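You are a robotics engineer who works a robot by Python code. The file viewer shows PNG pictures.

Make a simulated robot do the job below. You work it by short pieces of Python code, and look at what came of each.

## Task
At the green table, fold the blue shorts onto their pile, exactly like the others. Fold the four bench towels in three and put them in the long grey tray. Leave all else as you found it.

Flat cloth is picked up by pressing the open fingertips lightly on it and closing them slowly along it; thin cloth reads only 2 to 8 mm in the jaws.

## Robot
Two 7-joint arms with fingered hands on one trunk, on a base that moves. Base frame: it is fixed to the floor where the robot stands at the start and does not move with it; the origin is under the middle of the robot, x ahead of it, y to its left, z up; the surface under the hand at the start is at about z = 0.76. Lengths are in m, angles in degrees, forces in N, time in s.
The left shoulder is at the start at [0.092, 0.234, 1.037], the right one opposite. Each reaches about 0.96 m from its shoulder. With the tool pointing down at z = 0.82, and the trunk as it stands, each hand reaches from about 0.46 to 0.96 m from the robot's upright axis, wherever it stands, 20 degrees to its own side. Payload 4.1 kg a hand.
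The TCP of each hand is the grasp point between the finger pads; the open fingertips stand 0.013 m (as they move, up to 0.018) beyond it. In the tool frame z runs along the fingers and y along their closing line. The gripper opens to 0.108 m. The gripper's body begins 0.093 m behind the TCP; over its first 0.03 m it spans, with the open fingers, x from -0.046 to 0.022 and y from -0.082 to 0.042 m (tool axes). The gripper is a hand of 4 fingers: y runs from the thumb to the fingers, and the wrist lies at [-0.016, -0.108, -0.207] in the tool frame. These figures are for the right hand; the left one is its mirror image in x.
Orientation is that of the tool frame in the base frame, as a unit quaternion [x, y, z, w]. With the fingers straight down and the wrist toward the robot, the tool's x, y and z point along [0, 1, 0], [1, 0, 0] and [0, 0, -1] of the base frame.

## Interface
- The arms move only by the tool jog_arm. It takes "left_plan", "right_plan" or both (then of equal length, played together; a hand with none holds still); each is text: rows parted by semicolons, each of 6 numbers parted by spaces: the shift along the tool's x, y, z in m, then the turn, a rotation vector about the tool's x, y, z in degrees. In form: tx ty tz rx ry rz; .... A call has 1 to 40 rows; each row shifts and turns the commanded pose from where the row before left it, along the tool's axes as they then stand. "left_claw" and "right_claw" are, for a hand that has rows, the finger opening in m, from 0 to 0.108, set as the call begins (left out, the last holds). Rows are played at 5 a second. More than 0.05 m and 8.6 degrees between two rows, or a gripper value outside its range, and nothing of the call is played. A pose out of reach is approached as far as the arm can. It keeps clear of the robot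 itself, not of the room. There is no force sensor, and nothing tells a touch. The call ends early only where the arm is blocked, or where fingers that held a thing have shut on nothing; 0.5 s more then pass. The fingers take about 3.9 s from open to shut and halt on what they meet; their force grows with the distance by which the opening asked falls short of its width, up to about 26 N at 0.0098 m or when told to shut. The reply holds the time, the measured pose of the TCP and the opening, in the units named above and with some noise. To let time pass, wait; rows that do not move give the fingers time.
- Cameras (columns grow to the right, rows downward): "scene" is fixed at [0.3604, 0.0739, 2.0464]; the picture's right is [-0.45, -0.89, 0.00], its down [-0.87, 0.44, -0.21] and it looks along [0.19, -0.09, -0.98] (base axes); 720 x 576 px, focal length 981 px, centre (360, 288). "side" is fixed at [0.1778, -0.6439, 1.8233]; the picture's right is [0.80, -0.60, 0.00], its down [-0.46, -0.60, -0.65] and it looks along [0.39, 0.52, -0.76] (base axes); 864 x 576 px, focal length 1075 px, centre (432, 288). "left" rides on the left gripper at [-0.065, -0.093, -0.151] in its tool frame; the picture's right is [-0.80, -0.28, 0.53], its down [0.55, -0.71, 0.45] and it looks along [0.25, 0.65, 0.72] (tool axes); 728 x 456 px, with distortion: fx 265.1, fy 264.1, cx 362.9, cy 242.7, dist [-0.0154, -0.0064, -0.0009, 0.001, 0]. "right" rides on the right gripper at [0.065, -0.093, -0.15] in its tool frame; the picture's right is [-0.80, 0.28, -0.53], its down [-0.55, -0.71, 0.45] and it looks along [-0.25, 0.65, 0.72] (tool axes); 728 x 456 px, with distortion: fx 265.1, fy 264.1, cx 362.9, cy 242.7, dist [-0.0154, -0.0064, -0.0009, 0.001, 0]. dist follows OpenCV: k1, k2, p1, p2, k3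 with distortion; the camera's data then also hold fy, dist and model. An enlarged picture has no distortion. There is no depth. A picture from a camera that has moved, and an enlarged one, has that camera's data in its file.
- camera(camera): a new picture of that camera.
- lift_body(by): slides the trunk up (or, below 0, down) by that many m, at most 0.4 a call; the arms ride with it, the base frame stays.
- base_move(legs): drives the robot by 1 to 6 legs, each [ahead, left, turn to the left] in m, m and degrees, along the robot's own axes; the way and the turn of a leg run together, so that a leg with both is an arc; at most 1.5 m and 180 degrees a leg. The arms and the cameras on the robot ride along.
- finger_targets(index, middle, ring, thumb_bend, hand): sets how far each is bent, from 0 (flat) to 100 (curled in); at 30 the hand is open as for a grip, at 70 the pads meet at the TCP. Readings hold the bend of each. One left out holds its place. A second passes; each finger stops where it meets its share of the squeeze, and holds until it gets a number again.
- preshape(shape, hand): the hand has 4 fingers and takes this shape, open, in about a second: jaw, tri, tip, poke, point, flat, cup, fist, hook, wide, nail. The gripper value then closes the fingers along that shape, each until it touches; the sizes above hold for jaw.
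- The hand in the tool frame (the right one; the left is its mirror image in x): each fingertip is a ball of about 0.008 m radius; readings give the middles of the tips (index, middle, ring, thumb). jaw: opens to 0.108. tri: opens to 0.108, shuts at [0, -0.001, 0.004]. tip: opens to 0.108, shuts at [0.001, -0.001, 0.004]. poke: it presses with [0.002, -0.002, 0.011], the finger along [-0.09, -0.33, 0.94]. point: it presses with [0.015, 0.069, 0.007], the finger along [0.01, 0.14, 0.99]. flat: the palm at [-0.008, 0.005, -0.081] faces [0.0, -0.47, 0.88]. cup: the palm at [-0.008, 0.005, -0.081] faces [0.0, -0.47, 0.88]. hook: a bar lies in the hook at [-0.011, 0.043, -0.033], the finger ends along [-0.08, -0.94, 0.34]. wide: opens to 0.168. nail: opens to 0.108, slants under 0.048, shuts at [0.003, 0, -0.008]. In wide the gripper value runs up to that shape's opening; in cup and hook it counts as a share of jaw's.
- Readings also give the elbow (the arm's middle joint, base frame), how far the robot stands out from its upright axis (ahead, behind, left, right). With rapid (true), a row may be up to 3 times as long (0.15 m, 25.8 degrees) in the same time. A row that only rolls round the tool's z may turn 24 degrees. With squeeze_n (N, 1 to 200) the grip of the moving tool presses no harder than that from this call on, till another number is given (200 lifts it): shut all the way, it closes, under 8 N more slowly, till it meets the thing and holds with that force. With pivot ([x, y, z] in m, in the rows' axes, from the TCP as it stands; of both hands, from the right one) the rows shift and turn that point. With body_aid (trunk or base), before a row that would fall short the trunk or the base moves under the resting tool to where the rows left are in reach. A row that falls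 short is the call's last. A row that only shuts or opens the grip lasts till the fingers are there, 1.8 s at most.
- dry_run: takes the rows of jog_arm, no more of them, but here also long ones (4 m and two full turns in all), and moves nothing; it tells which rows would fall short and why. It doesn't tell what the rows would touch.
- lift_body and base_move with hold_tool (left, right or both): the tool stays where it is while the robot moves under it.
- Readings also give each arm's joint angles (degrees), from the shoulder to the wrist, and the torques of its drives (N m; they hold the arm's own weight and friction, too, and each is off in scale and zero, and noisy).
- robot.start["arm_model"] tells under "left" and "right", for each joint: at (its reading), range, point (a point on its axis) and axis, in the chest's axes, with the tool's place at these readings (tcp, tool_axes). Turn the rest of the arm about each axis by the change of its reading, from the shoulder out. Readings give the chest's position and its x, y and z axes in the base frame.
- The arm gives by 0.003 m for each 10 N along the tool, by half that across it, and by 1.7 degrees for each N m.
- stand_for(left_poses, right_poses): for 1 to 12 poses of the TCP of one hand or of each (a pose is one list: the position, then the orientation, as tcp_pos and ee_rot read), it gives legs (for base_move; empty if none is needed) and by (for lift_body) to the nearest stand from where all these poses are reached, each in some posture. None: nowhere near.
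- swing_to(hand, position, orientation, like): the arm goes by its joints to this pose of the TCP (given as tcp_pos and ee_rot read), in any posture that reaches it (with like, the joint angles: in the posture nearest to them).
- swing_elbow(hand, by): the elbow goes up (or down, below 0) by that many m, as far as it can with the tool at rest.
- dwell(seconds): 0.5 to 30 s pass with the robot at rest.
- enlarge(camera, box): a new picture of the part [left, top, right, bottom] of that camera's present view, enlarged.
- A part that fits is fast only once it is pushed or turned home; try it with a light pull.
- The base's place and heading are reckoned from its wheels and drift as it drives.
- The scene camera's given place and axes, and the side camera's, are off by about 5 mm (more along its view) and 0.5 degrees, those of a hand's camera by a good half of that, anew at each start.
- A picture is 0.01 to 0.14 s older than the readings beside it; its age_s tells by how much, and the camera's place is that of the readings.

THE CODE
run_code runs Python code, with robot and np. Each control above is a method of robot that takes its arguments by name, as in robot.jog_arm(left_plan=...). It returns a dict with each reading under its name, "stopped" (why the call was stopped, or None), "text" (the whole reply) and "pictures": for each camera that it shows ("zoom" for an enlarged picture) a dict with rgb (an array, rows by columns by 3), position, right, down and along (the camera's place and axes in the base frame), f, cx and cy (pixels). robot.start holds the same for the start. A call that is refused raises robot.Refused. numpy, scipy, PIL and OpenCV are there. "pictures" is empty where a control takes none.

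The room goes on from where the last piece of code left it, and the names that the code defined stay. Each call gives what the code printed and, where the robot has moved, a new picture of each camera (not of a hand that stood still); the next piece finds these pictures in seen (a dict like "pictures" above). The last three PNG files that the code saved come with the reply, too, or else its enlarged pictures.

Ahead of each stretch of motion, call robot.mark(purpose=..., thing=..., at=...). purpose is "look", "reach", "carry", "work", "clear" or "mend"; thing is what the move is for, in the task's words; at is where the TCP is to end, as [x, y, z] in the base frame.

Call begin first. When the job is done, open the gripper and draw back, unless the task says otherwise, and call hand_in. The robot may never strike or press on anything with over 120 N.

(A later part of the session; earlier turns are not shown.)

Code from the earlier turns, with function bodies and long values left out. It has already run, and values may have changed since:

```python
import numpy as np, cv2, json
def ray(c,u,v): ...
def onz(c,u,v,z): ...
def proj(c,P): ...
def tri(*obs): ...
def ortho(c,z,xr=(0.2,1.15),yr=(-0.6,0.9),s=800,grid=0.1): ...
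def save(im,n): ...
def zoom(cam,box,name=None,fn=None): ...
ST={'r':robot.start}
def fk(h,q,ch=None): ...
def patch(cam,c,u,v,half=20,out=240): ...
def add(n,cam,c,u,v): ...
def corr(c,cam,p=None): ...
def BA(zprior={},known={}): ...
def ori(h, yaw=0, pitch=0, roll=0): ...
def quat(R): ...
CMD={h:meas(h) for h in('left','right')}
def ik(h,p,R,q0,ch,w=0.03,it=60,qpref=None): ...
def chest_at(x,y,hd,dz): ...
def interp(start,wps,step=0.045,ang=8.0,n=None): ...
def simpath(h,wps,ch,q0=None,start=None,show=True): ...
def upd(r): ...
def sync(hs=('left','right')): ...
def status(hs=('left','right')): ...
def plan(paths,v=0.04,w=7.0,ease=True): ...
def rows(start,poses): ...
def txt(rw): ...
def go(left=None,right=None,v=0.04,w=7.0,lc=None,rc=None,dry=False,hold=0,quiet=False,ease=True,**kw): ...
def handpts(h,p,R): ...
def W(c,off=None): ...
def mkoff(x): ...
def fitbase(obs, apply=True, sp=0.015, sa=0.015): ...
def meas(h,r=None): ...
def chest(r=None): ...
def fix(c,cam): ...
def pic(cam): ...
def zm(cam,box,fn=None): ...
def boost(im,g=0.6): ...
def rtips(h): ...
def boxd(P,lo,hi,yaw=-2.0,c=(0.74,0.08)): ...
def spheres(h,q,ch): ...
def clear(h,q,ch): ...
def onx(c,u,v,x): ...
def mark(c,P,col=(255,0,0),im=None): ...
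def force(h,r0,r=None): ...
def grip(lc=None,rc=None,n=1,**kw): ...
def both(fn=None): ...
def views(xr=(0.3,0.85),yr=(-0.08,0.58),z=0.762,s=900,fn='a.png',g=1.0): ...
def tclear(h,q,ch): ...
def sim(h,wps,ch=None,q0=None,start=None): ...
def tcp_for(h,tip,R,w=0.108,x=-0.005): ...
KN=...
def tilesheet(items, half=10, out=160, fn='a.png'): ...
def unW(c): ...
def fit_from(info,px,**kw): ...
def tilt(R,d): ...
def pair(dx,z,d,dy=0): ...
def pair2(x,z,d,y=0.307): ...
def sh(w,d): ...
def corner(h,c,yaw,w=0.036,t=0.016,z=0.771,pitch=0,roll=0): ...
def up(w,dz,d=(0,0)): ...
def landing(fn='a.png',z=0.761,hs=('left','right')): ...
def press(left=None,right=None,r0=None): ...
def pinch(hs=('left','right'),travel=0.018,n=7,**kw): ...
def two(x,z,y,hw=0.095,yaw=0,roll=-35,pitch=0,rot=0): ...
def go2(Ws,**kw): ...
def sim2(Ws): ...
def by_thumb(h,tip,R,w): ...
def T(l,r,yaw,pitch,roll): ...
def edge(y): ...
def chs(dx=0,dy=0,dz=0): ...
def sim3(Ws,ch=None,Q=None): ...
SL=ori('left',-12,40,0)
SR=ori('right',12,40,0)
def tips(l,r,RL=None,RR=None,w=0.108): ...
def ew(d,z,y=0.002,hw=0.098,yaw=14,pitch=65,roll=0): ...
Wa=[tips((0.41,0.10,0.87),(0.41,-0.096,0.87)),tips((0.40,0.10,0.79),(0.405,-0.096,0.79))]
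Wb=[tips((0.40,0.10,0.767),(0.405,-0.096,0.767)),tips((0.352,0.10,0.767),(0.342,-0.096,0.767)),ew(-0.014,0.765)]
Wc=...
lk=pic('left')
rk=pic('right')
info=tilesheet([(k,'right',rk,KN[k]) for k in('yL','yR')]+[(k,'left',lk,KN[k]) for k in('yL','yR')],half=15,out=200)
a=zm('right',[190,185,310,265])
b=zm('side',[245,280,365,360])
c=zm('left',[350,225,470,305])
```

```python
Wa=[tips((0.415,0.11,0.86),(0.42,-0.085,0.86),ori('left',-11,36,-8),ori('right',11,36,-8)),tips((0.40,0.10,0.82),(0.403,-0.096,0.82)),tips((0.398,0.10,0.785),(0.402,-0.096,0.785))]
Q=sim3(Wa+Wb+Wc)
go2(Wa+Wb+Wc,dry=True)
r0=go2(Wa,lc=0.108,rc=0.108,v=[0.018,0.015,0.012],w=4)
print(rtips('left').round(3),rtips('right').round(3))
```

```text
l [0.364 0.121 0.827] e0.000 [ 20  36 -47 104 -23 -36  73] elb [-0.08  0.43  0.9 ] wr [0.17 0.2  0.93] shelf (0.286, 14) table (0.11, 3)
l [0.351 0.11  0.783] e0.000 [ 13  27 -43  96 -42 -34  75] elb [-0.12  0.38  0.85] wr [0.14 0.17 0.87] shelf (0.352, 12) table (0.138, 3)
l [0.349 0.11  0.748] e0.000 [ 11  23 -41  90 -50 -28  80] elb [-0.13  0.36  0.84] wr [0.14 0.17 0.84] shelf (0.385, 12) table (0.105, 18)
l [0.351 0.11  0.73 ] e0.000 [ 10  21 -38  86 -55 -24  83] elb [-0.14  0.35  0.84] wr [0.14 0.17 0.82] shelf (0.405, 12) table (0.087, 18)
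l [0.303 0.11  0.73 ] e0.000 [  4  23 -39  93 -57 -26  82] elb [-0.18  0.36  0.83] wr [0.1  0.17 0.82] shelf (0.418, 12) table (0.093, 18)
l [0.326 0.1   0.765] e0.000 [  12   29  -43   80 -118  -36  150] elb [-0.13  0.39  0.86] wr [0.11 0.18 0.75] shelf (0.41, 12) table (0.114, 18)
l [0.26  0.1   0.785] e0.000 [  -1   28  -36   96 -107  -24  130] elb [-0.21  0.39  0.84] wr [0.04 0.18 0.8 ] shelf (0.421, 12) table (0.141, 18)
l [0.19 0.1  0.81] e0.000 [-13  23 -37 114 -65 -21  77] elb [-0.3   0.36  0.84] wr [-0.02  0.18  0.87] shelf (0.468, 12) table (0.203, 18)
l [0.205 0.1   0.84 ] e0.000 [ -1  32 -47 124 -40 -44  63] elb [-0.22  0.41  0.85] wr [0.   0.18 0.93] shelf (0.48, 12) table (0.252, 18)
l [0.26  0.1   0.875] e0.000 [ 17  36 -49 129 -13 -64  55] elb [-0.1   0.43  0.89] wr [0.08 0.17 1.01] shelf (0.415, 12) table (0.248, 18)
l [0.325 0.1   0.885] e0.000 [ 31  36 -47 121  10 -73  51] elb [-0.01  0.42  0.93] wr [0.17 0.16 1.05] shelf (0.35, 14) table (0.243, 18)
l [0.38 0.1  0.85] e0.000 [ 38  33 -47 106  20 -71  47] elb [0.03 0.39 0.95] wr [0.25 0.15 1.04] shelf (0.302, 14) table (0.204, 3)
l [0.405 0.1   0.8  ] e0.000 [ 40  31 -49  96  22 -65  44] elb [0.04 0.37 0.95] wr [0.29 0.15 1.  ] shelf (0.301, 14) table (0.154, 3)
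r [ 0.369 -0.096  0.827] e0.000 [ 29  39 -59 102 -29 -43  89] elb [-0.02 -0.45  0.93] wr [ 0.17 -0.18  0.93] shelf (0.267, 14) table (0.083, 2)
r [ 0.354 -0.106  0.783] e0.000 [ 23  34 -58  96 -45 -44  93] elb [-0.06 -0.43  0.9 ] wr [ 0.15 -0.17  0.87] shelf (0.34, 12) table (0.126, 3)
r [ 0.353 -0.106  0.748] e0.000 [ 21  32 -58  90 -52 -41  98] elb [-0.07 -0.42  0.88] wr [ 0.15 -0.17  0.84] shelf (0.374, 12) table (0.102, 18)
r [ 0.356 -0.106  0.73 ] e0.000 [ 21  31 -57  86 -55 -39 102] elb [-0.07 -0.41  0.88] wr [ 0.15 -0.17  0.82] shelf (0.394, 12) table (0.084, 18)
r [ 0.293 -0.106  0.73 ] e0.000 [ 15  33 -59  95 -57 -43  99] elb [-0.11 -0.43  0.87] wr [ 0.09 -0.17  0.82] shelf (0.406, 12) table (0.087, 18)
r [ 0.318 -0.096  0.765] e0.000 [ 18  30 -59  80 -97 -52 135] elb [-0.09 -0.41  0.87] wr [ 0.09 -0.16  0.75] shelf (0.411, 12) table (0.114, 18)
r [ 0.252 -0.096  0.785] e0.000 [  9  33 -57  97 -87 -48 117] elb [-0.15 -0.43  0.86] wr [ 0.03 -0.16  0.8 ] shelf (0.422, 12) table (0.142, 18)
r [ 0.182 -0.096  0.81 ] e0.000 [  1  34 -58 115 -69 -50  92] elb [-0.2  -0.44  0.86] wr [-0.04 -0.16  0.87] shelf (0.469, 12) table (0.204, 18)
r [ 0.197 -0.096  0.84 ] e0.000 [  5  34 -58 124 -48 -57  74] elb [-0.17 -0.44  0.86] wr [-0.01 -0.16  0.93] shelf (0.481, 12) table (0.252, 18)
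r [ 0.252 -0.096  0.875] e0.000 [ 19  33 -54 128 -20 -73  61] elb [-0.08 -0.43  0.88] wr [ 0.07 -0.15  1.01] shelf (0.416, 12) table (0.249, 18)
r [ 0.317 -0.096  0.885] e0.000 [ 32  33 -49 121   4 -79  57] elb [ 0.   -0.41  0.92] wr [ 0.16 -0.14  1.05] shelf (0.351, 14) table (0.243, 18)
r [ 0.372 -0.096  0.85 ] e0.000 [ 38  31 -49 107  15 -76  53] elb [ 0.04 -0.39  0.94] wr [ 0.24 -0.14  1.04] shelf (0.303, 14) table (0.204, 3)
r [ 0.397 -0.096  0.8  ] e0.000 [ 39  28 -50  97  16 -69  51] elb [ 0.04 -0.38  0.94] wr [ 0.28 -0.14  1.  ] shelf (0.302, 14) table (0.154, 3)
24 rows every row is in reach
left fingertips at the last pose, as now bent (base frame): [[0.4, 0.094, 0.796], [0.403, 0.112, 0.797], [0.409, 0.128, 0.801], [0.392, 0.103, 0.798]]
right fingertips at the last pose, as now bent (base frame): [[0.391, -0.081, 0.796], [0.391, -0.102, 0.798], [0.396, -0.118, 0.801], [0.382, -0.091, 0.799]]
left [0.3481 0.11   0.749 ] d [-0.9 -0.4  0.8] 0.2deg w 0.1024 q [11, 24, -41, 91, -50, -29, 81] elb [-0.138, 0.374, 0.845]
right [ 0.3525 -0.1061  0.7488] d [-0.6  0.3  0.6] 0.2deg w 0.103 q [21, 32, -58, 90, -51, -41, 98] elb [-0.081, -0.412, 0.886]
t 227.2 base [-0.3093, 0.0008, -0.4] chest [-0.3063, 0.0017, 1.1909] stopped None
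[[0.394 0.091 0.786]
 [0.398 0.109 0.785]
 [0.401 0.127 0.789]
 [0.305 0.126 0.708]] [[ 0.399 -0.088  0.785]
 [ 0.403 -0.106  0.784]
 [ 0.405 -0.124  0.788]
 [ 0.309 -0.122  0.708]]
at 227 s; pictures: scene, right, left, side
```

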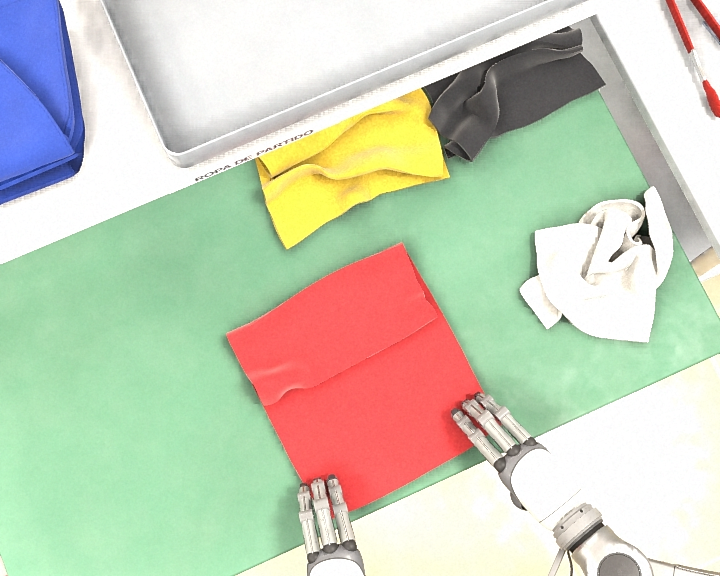

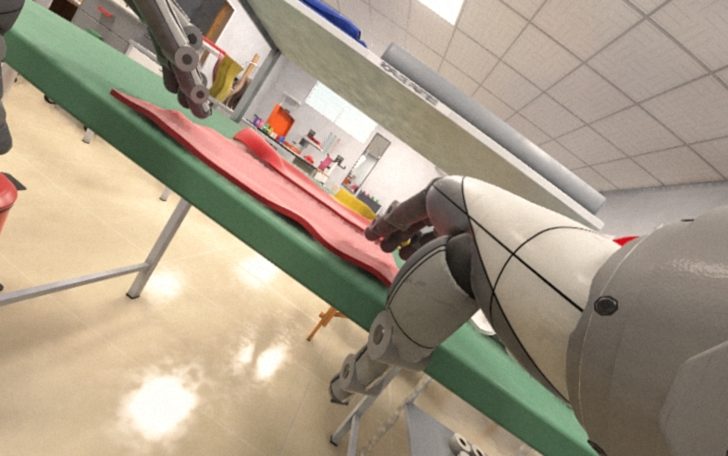

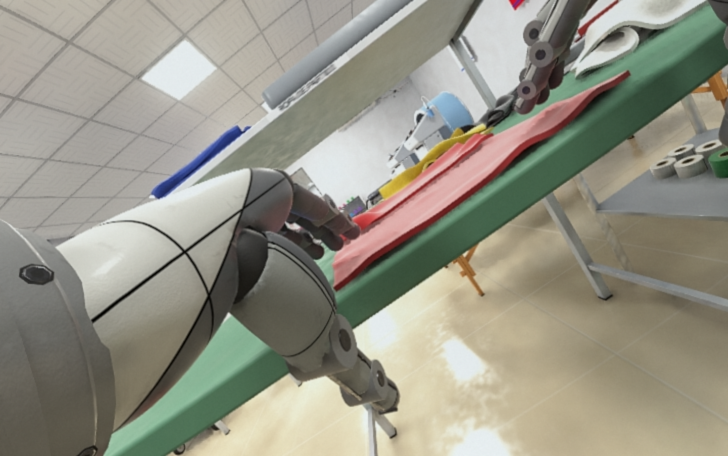

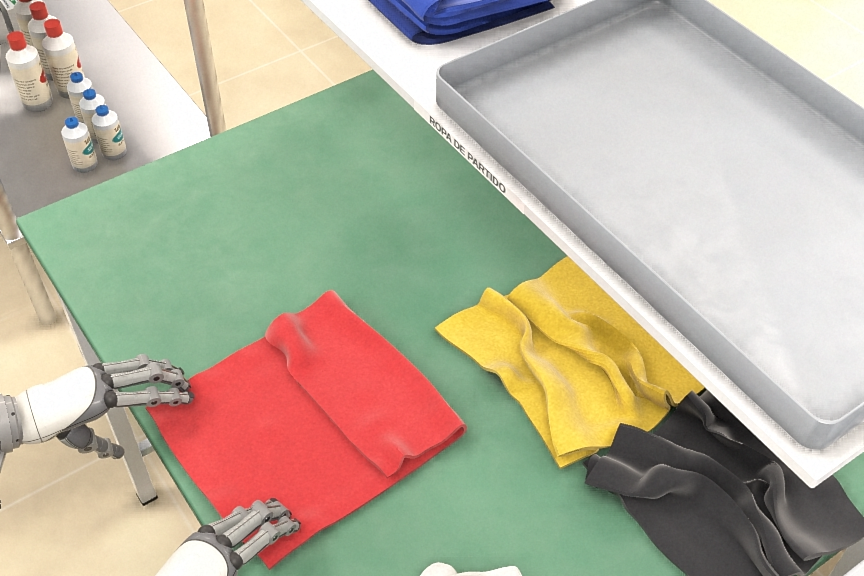

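```python
robot.mark(purpose='work',thing='red towel, slide its near edge over the table edge',at=[0.30,0.11,0.73])
w=tips((0.400,0.097,0.7675),(0.403,-0.094,0.768))
press(w[0],w[1],r0)
go2([tips((0.351,0.097,0.7675),(0.343,-0.094,0.768))],v=0.014)
views((0.25,0.67),(-0.2,0.2),0.760,1700,'a.png');
```

```text
left d [-0.7 -0.6  1.9] tips z [0.7707 0.7711 0.7727 0.6914] [-0.3  1.2  3.4]
right d [-1.   0.   1.9] tips z [0.7701 0.7703 0.7726 0.6925] [-2.2 -1.8  2.9]
left [0.3023 0.1069 0.7355] d [ 0.3 -0.5  4.8] 0.7deg w 0.1028 q [4, 22, -39, 94, -58, -27, 82] elb [-0.186, 0.367, 0.832]
right [ 0.2938 -0.1041  0.7336] d [-0.2  0.3  2.4] 0.4deg w 0.1041 q [15, 33, -59, 95, -57, -44, 99] elb [-0.124, -0.42, 0.872]
t 229.8 base [-0.3092, 0.0009, -0.4] chest [-0.3079, 0.0017, 1.1904] stopped None
at 230 s; pictures: scene, right, left, side, a.png
```

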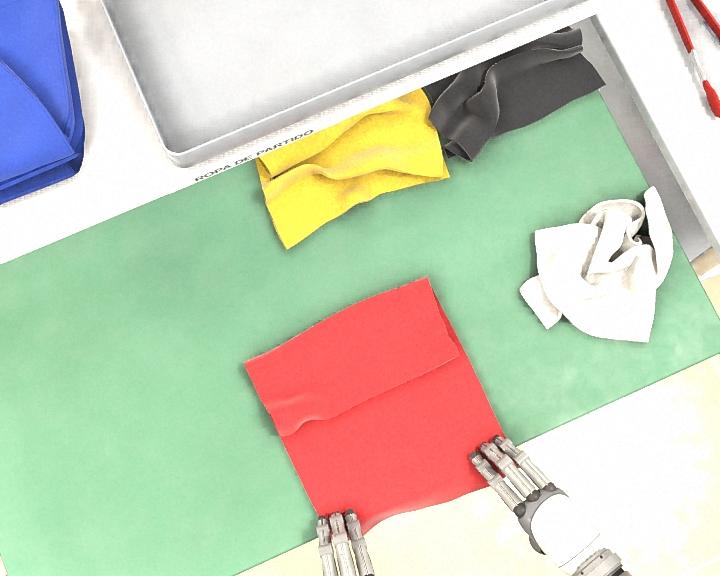

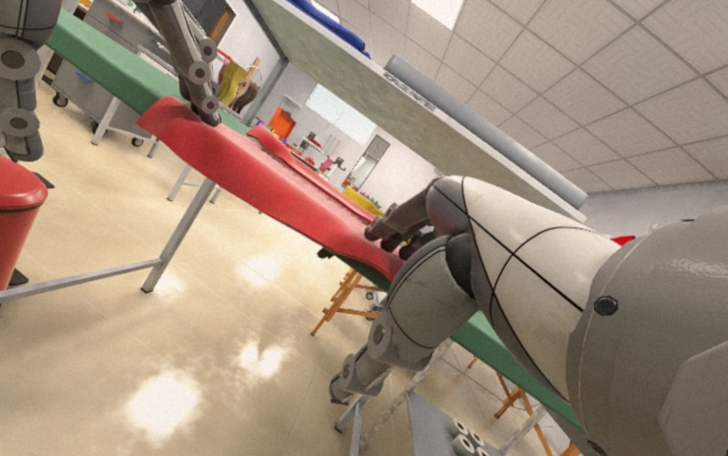

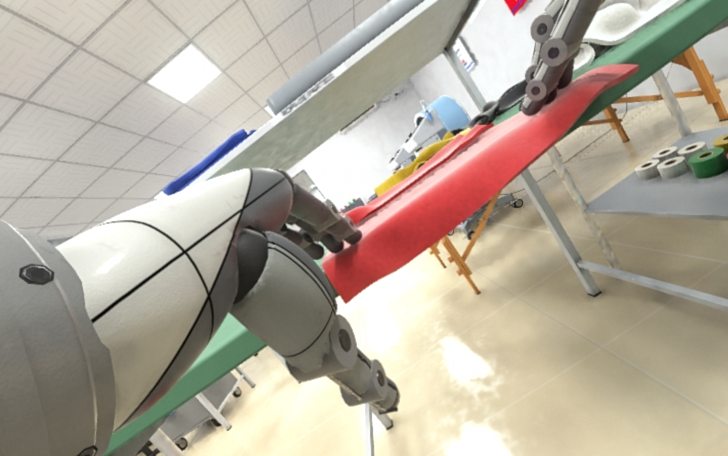

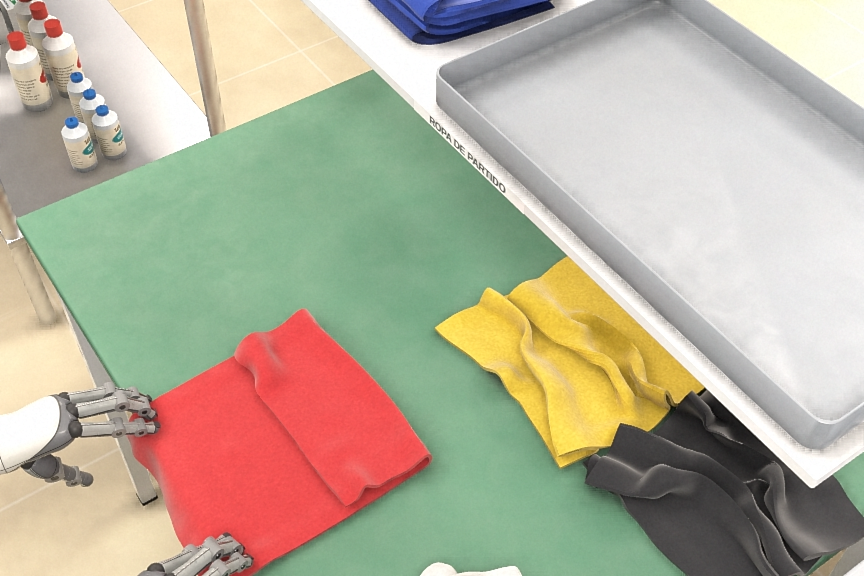

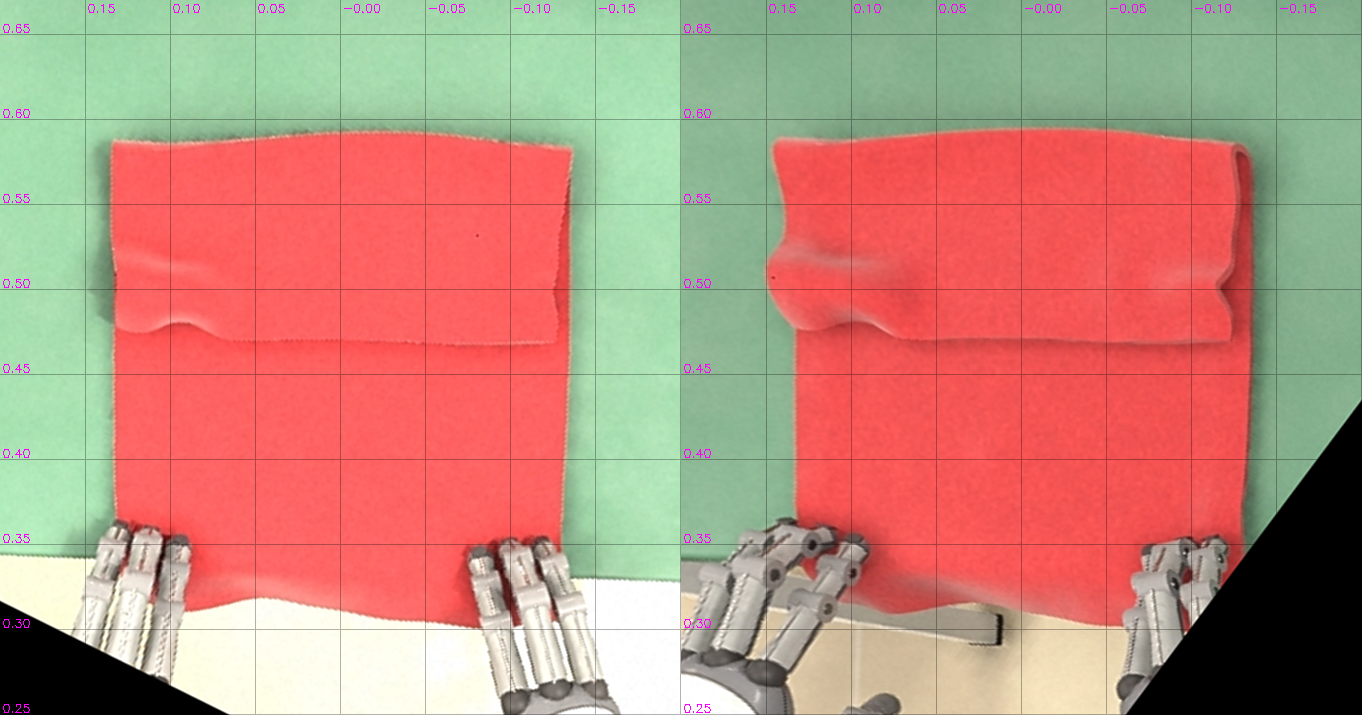

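```python
lk=pic('left');rk=pic('right')
a=zm('right',[100,70,250,170]); b=zm('left',[310,220,460,320]); c=zm('left',[510,40,660,140])
print(tri((rk,138,122),(lk,346,303)))
print('right corner', onx(lk,639,66,0.30).round(3), onz(lk,639,66,0.76).round(3))
ims=[]
for cam in(a,b,c):
    P=np.array([[edge(y),y,z] for y in np.arange(-0.2,0.22,0.02) for z in(0.758,0.728)])
    ims.append(cv2.resize(mark(cam,P,(0,0,255)),(660,440)))
save(np.hstack(ims),'a.png')
```

```text
(array([0.3249, 0.1239, 0.733 ]), [0.0015, 0.0015])
right corner [ 0.3   -0.129  0.754] [ 0.267 -0.09   0.76 ]
at 230 s; pictures: a.png
```

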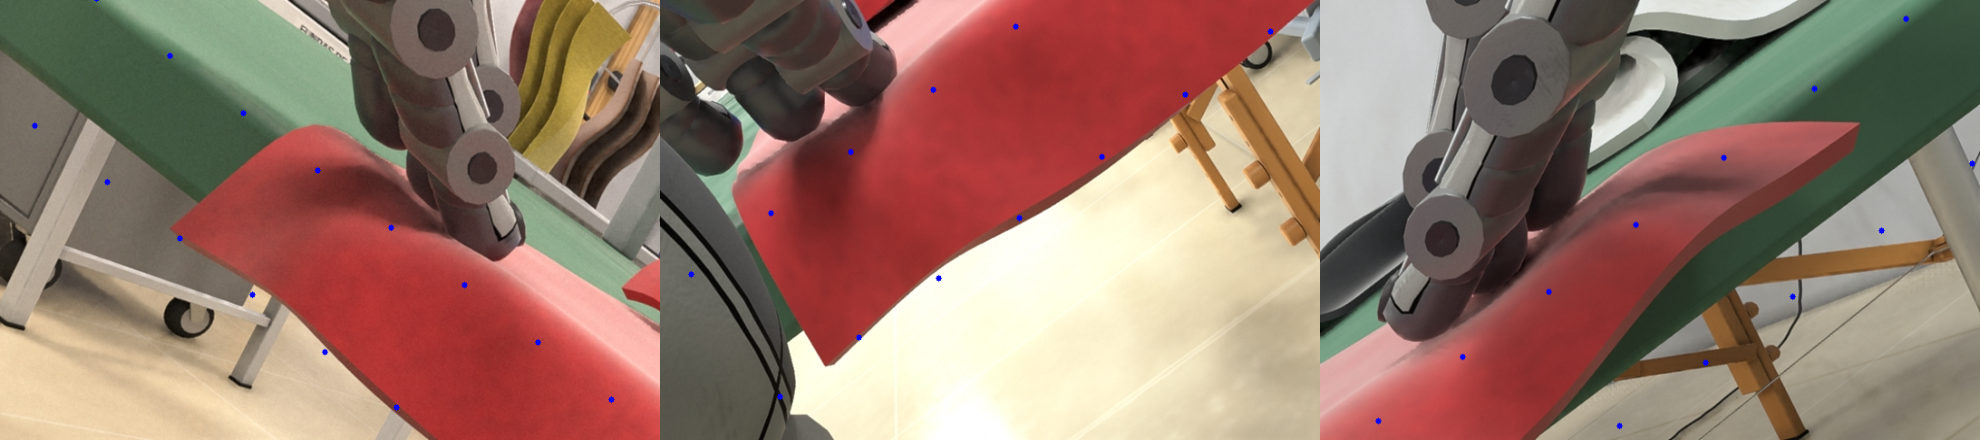

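```python
robot.mark(purpose='reach',thing='red towel, near corners',at=[0.325,0.10,0.765])
CLo=ori('left',-16,65,0); CRo=ori('right',12,65,0)
def th(yl,yr,d,z,w,RL=None,RR=None):
    RL=CLo if RL is None else RL; RR=CRo if RR is None else RR
    return by_thumb('left',(edge(yl)+d,yl,z),RL,w),by_thumb('right',(edge(yr)+d,yr,z),RR,w)
yl,yr=0.099,-0.099
W0=(up(CMD['left'],0.008),up(CMD['right'],0.008))
go2([W0,th(yl,yr,-0.007,0.712,0.07)],lc=0.07,rc=0.07,v=[0.008,0.015],w=4,quiet=True)
print(rtips('left').round(3),rtips('right').round(3))
A=both()
def clamp(yl,yr,d=-0.016,z=0.757,w0=0.07,RL=None,RR=None):
    Ws=[th(yl,yr,-0.013,0.733,w0*0.5,RL,RR),th(yl,yr,d,z,0.0,RL,RR)]
    n=int(round(w0/0.108*3.9*5)); a={}
    for i,h in enumerate(('left','right')):
        p0=CMD[h][0]; R=Ws[0][i][1]; K=np.array([p0,Ws[0][i][0],Ws[1][i][0]])
        P=[(np.array([np.interp((k+1)/(n-1),[0,.5,1],K[:,j]) for j in range(3)]),R) for k in range(n+1)]
        a[h+'_plan']=txt(rows(CMD[h],P)); a[h+'_claw']=0; CMD[h]=P[-1]
    r=upd(robot.jog_arm(**a))
    for h in('left','right'): print(h,'w',r[h+'_grip_width'],r[h+'_bend'],'d',((meas(h)[0]-CMD[h][0])*1000).round(1),np.round(r[h+'_fingertips'],3).tolist(),r['stopped'],r['clock'])
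clamp(yl,yr)
save(np.vstack([A,both()]),'a.png')
```

```text
[[0.364 0.078 0.791]
 [0.369 0.096 0.791]
 [0.371 0.115 0.793]
 [0.332 0.102 0.714]] [[ 0.359 -0.08   0.79 ]
 [ 0.362 -0.099  0.79 ]
 [ 0.363 -0.116  0.791]
 [ 0.325 -0.102  0.713]]
left w 0.0 [70.0, 70.0, 72.0, 68.0] d [-0.9  0.3  1.6] [[-0.01, 0.004, 0.005], [0.007, 0.003, 0.004], [0.027, 0.0, 0.001], [-0.0, -0.013, 0.004]] None 236.0
right w 0.0 [70.0, 70.0, 71.0, 69.0] d [-1.2  0.3  1.3] [[0.008, 0.003, 0.005], [-0.009, 0.005, 0.006], [-0.027, 0.002, 0.0], [-0.0, -0.011, 0.004]] None 236.0
at 236 s; pictures: scene, right, left, side, a.png
```

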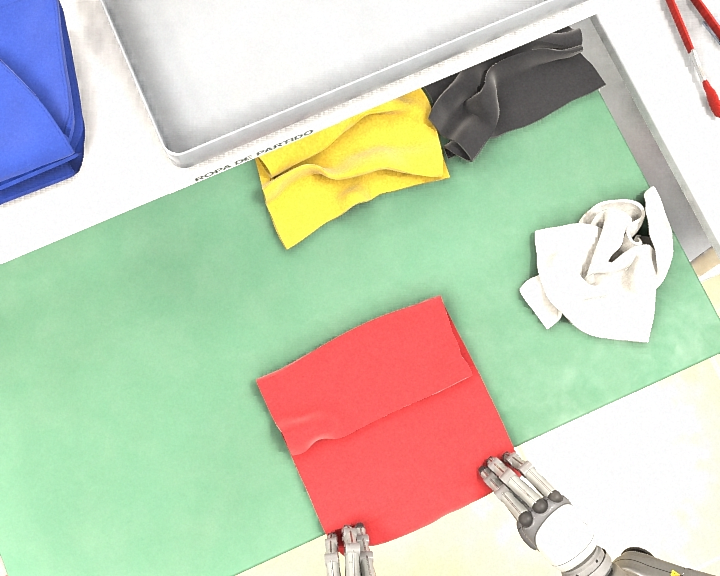

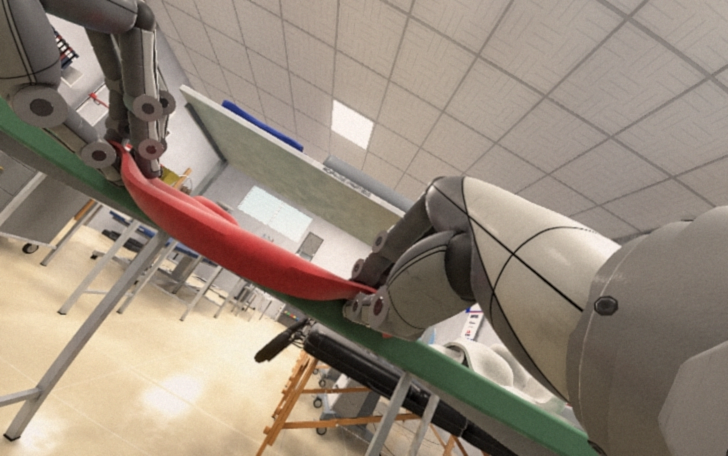

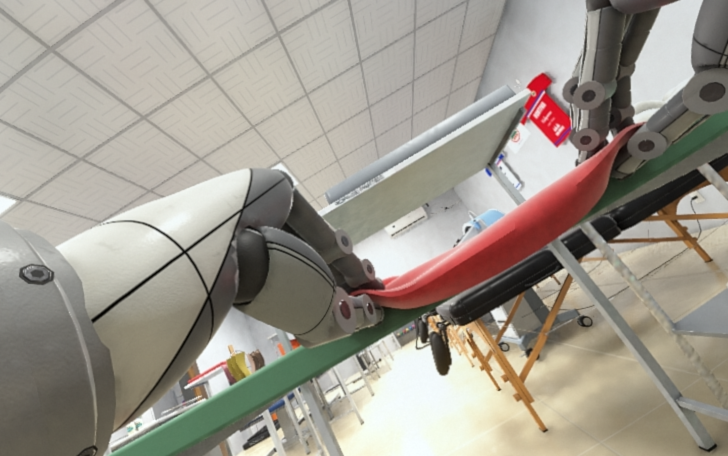

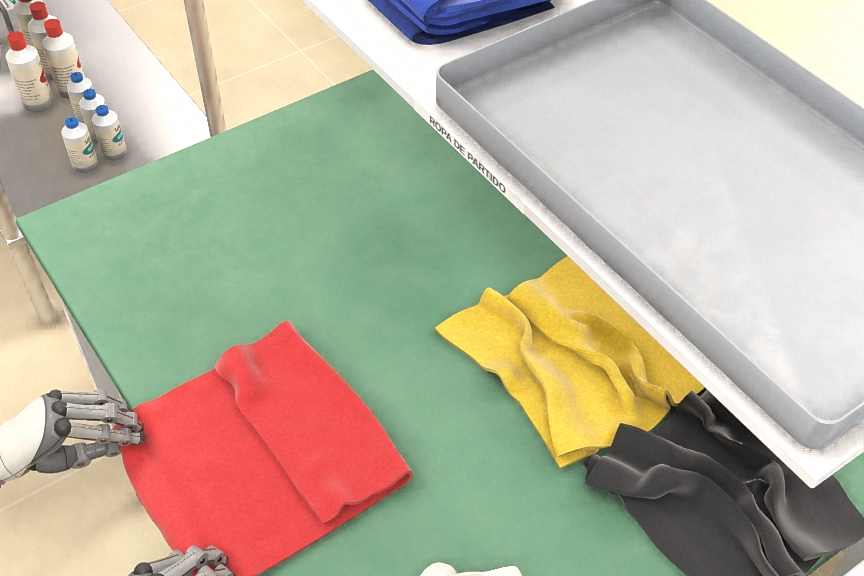

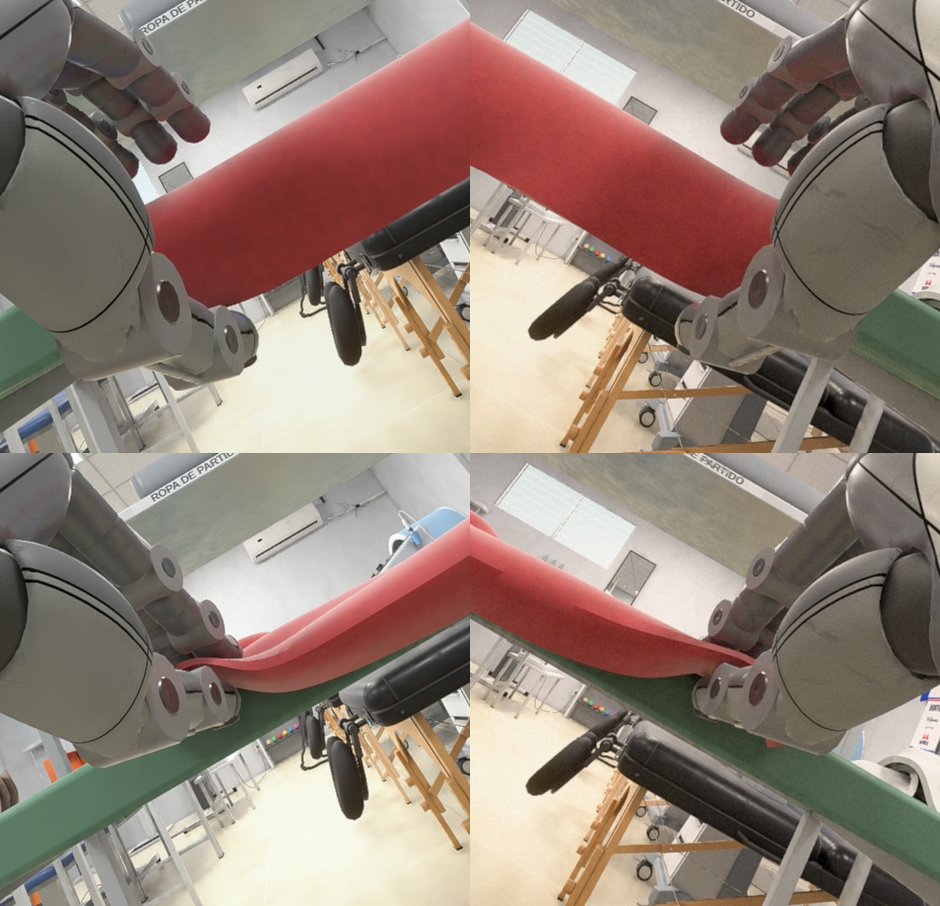

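```python
status()
views((0.25,0.67),(-0.2,0.2),0.762,1700,'a.png')
lk=pic('left');rk=pic('right')
print(onz(rk,108,141,0.768).round(3), tri((rk,110,142),(lk,350,292)), tri((rk,379,292),(lk,643,124)))
```

```text
left [0.3229 0.0972 0.7671] d [-0.9  0.3  1.6] 0.2deg w 0.0 q [11, 28, -42, 81, -117, -36, 148] elb [-0.138, 0.4, 0.856]
right [ 0.3153 -0.0966  0.7668] d [-1.2  0.3  1.3] 0.2deg w 0.0 q [18, 31, -60, 81, -96, -52, 134] elb [-0.104, -0.405, 0.872]
t 236.0 base [-0.3093, 0.0009, -0.4] chest [-0.3073, 0.0021, 1.1911] stopped None
[0.298 0.096 0.768] (array([0.3041, 0.1006, 0.77  ]), [0.0011, 0.0011]) (array([ 0.2913, -0.103 ,  0.7703]), [0.0021, 0.0021])
at 236 s; pictures: a.png
```

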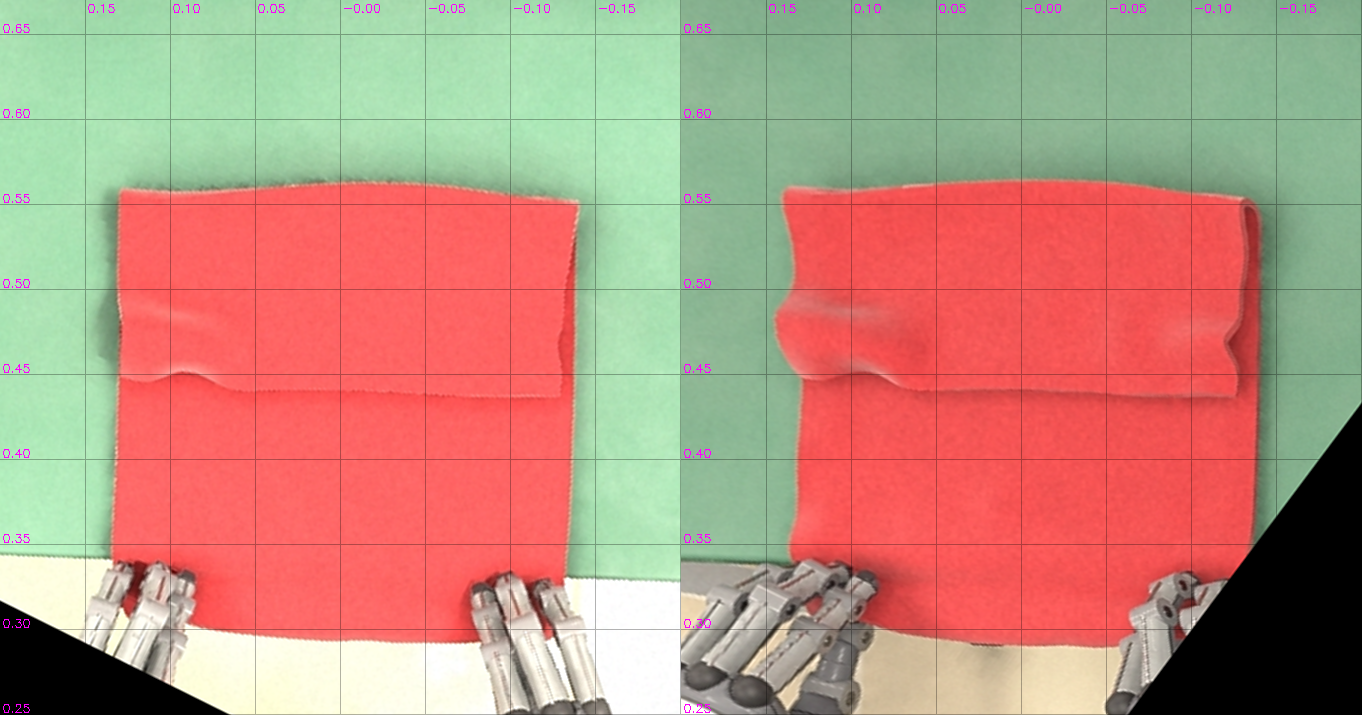

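```python
a=zm('left',[330,110,670,330]); b=zm('right',[80,110,420,330]); c=zm('left',[560,90,680,200]); d=zm('right',[75,110,195,220])
save(np.vstack([np.hstack([cv2.resize(boost(x['rgb'],0.7),(850,550)) for x in(a,b)]),np.hstack([cv2.resize(boost(x['rgb'],0.7),(850,550)) for x in(c,d)])]),'a.png')
print(lk['position'],rk['position'])
```

```text
[0.13972895 0.08066038 0.74620052] [ 0.1235152  -0.06970087  0.74533499]
at 236 s; pictures: a.png
```

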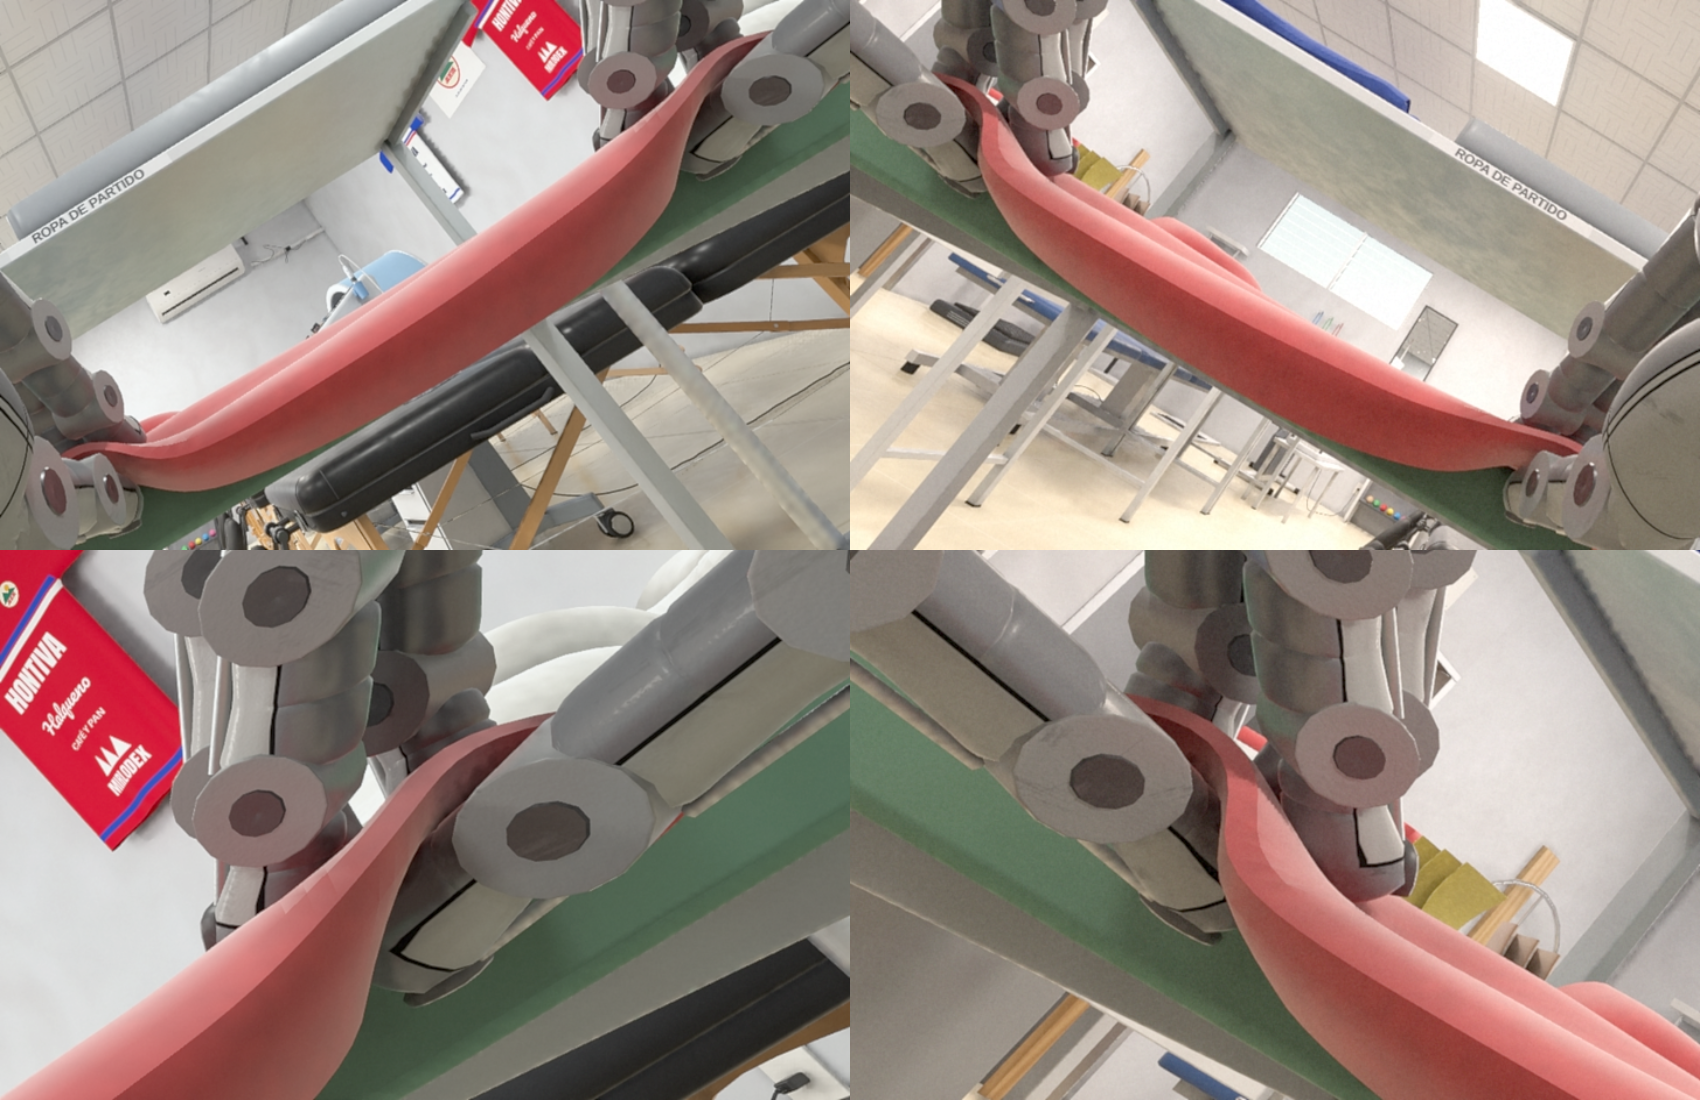

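```python
robot.mark(purpose='work',thing='red towel, second fold',at=[0.378,0.098,0.803])
def ew(d,z,y=0.0,hw=0.097,yaw=14,pitch=65,roll=0): return two(edge(y)+d,z,y,hw=hw,yaw=yaw,roll=roll,pitch=pitch,rot=-2.2)
W1=[ew(-0.07,0.783,pitch=58),ew(-0.126,0.80,pitch=48,yaw=13),ew(-0.10,0.838,pitch=34,yaw=10),ew(-0.05,0.862,pitch=15,yaw=6)]
W2=[ew(0.005,0.85,pitch=-5,yaw=3),ew(0.038,0.803,pitch=-25,yaw=0)]
Q=sim3(W1+W2); go2(W1+W2,dry=True)
go2(W1,v=0.022,w=5)
views((0.2,0.62),(-0.2,0.2),0.765,1700,'a.png');
```

```text
l [0.27  0.097 0.783] e0.000 [   1   27  -36   94 -108  -24  131] elb [-0.2   0.39  0.84] wr [0.05 0.18 0.8 ] shelf (0.424, 12) table (0.148, 18)
l [0.214 0.097 0.8  ] e0.000 [-10  20 -35 110 -66 -20  77] elb [-0.28  0.34  0.83] wr [-0.    0.17  0.86] shelf (0.461, 12) table (0.194, 18)
l [0.24  0.097 0.838] e0.000 [  6  29 -48 123 -30 -55  57] elb [-0.17  0.39  0.85] wr [0.04 0.16 0.95] shelf (0.449, 12) table (0.226, 18)
l [0.29  0.097 0.862] e0.000 [ 24  27 -44 122  -2 -82  50] elb [-0.05  0.37  0.88] wr [0.14 0.14 1.03] shelf (0.393, 14) table (0.224, 18)
l [0.345 0.097 0.85 ] e0.000 [ 38  23 -39 105  21 -93  47] elb [0.03 0.33 0.93] wr [0.26 0.12 1.07] shelf (0.337, 14) table (0.198, 17)
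l [0.378 0.097 0.803] e0.000 [ 48  18 -37  79  35 -96  42] elb [0.08 0.29 0.96] wr [0.37 0.11 1.04] shelf (0.31, 0) table (0.127, 17)
r [ 0.262 -0.097  0.783] e0.000 [ 11  33 -58  95 -86 -48 118] elb [-0.14 -0.43  0.87] wr [ 0.04 -0.16  0.8 ] shelf (0.425, 12) table (0.149, 18)
r [ 0.206 -0.097  0.8  ] e0.000 [  4  34 -57 111 -68 -50  94] elb [-0.19 -0.44  0.86] wr [-0.01 -0.16  0.86] shelf (0.462, 12) table (0.195, 18)
r [ 0.232 -0.097  0.838] e0.000 [ 11  31 -57 122 -37 -66  69] elb [-0.13 -0.42  0.86] wr [ 0.03 -0.14  0.95] shelf (0.449, 12) table (0.227, 18)
r [ 0.282 -0.097  0.862] e0.000 [ 26  26 -49 122  -6 -87  58] elb [-0.03 -0.38  0.89] wr [ 0.13 -0.12  1.03] shelf (0.394, 14) table (0.224, 18)
r [ 0.337 -0.097  0.85 ] e0.000 [ 38  22 -41 106  18 -96  54] elb [ 0.04 -0.34  0.92] wr [ 0.25 -0.11  1.07] shelf (0.338, 14) table (0.198, 18)
r [ 0.37  -0.097  0.803] e0.000 [ 47  17 -38  81  34 -98  49] elb [ 0.08 -0.3   0.96] wr [ 0.36 -0.11  1.04] shelf (0.31, 0) table (0.127, 18)
15 rows every row is in reach
left fingertips at the last pose, as now bent (base frame): [[0.369, 0.092, 0.8], [0.372, 0.108, 0.798], [0.371, 0.128, 0.803], [0.356, 0.102, 0.806]]
right fingertips at the last pose, as now bent (base frame): [[0.361, -0.084, 0.798], [0.362, -0.1, 0.794], [0.36, -0.12, 0.802], [0.347, -0.092, 0.804]]
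left [0.2891 0.0962 0.8634] d [-0.6 -0.7  1.4] 0.2deg w 0.0 q [23, 26, -43, 123, -2, -82, 49] elb [-0.058, 0.378, 0.878]
right [ 0.2818 -0.0969  0.8619] d [-0.5  0.  -0.1] 0.3deg w 0.0 q [26, 27, -50, 123, -7, -88, 59] elb [-0.047, -0.374, 0.885]
t 239.5 base [-0.3093, 0.0009, -0.4] chest [-0.3062, 0.002, 1.1908] stopped None
at 240 s; pictures: scene, right, left, side, a.png
```

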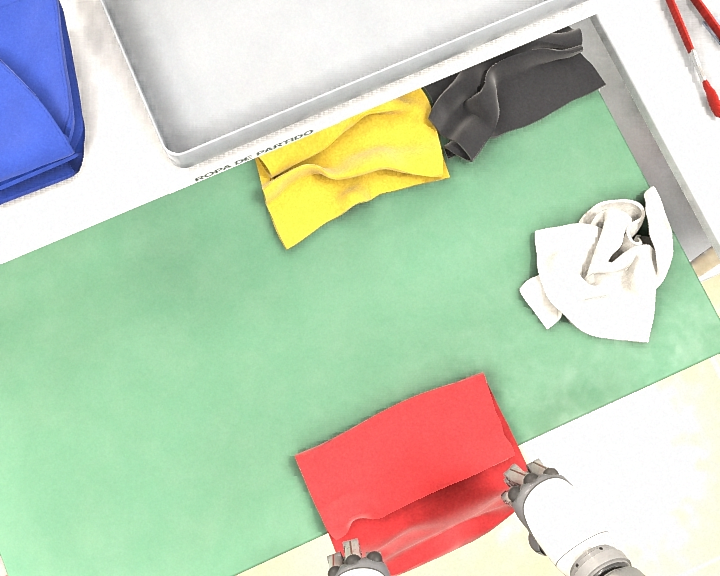

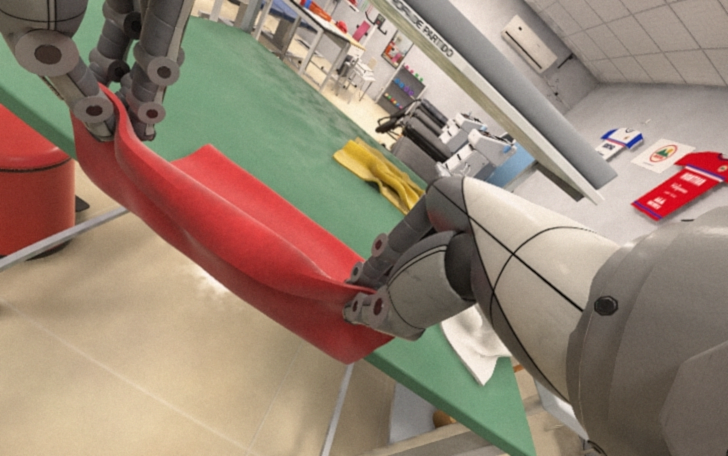

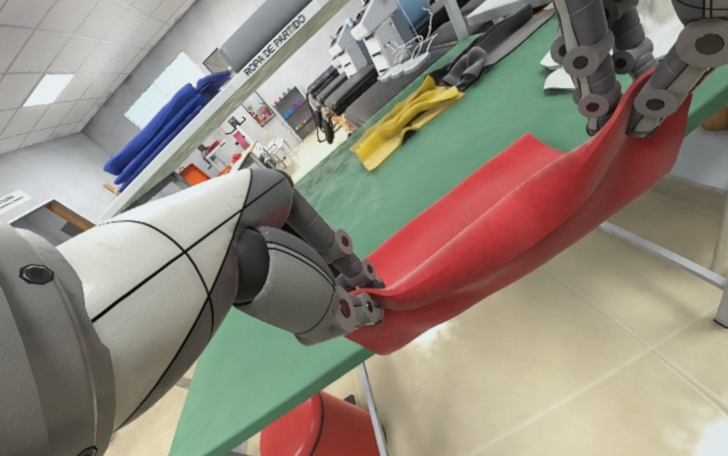

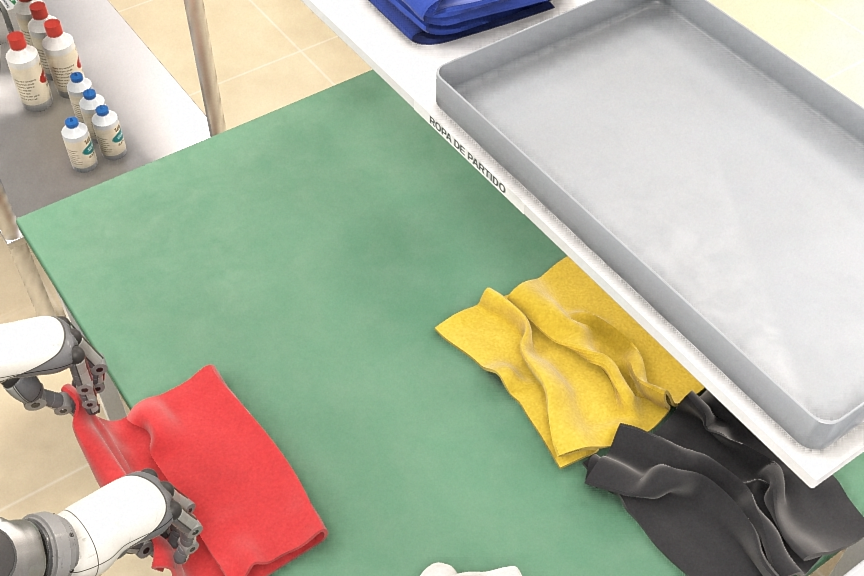

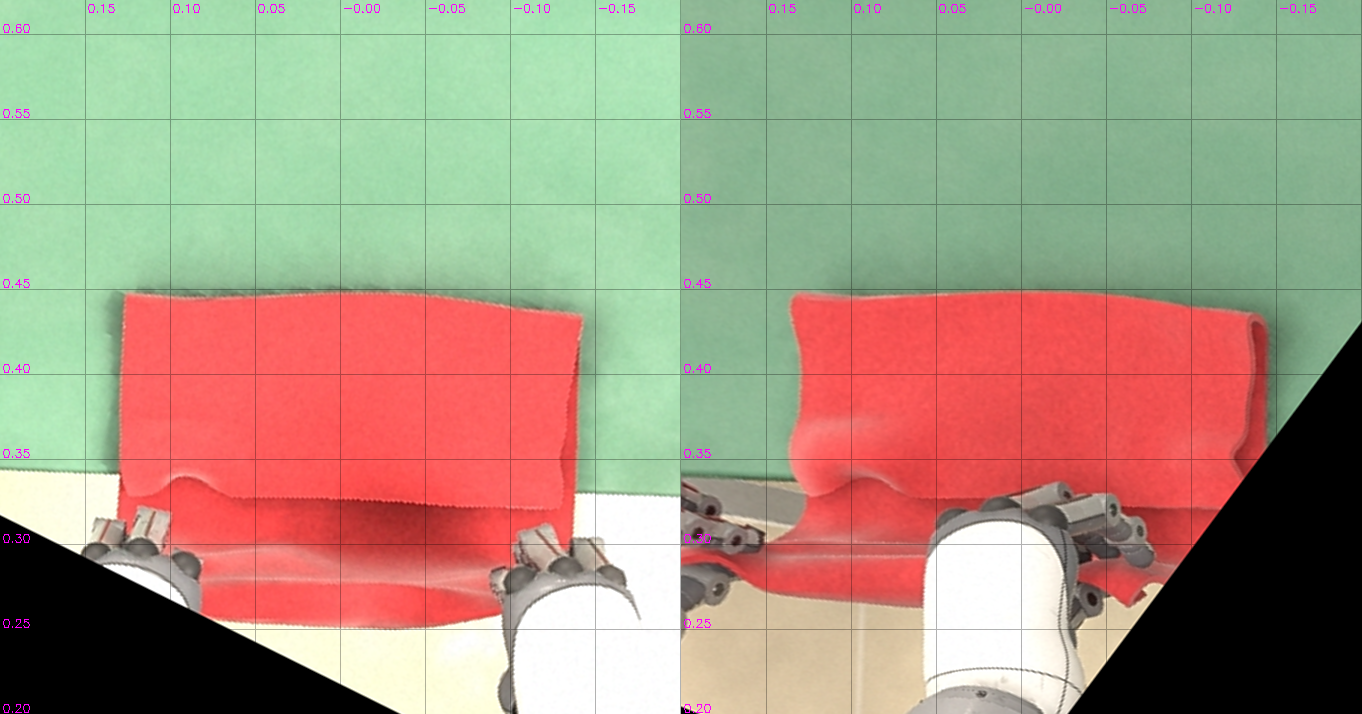

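```python
W2=[ew(0.005,0.85,pitch=-5,yaw=3,y=-0.002,hw=0.098),ew(0.040,0.805,pitch=-25,yaw=0,y=-0.004,hw=0.099)]
go2(W2,v=0.02,w=5)
views((0.2,0.62),(-0.2,0.2),0.765,1700,'a.png');
```

```text
left [0.3793 0.0945 0.8068] d [-0.4 -0.4  1.8] 0.4deg w 0.0 q [47, 17, -35, 81, 34, -98, 41] elb [0.074, 0.288, 0.959]
right [ 0.3716 -0.1025  0.8056] d [-0.4  0.4  0.6] 0.3deg w 0.0 q [46, 17, -37, 83, 34, -99, 49] elb [0.068, -0.294, 0.957]
t 242.3 base [-0.3093, 0.0009, -0.4] chest [-0.3042, 0.002, 1.1906] stopped None
at 242 s; pictures: scene, right, left, side, a.png
```

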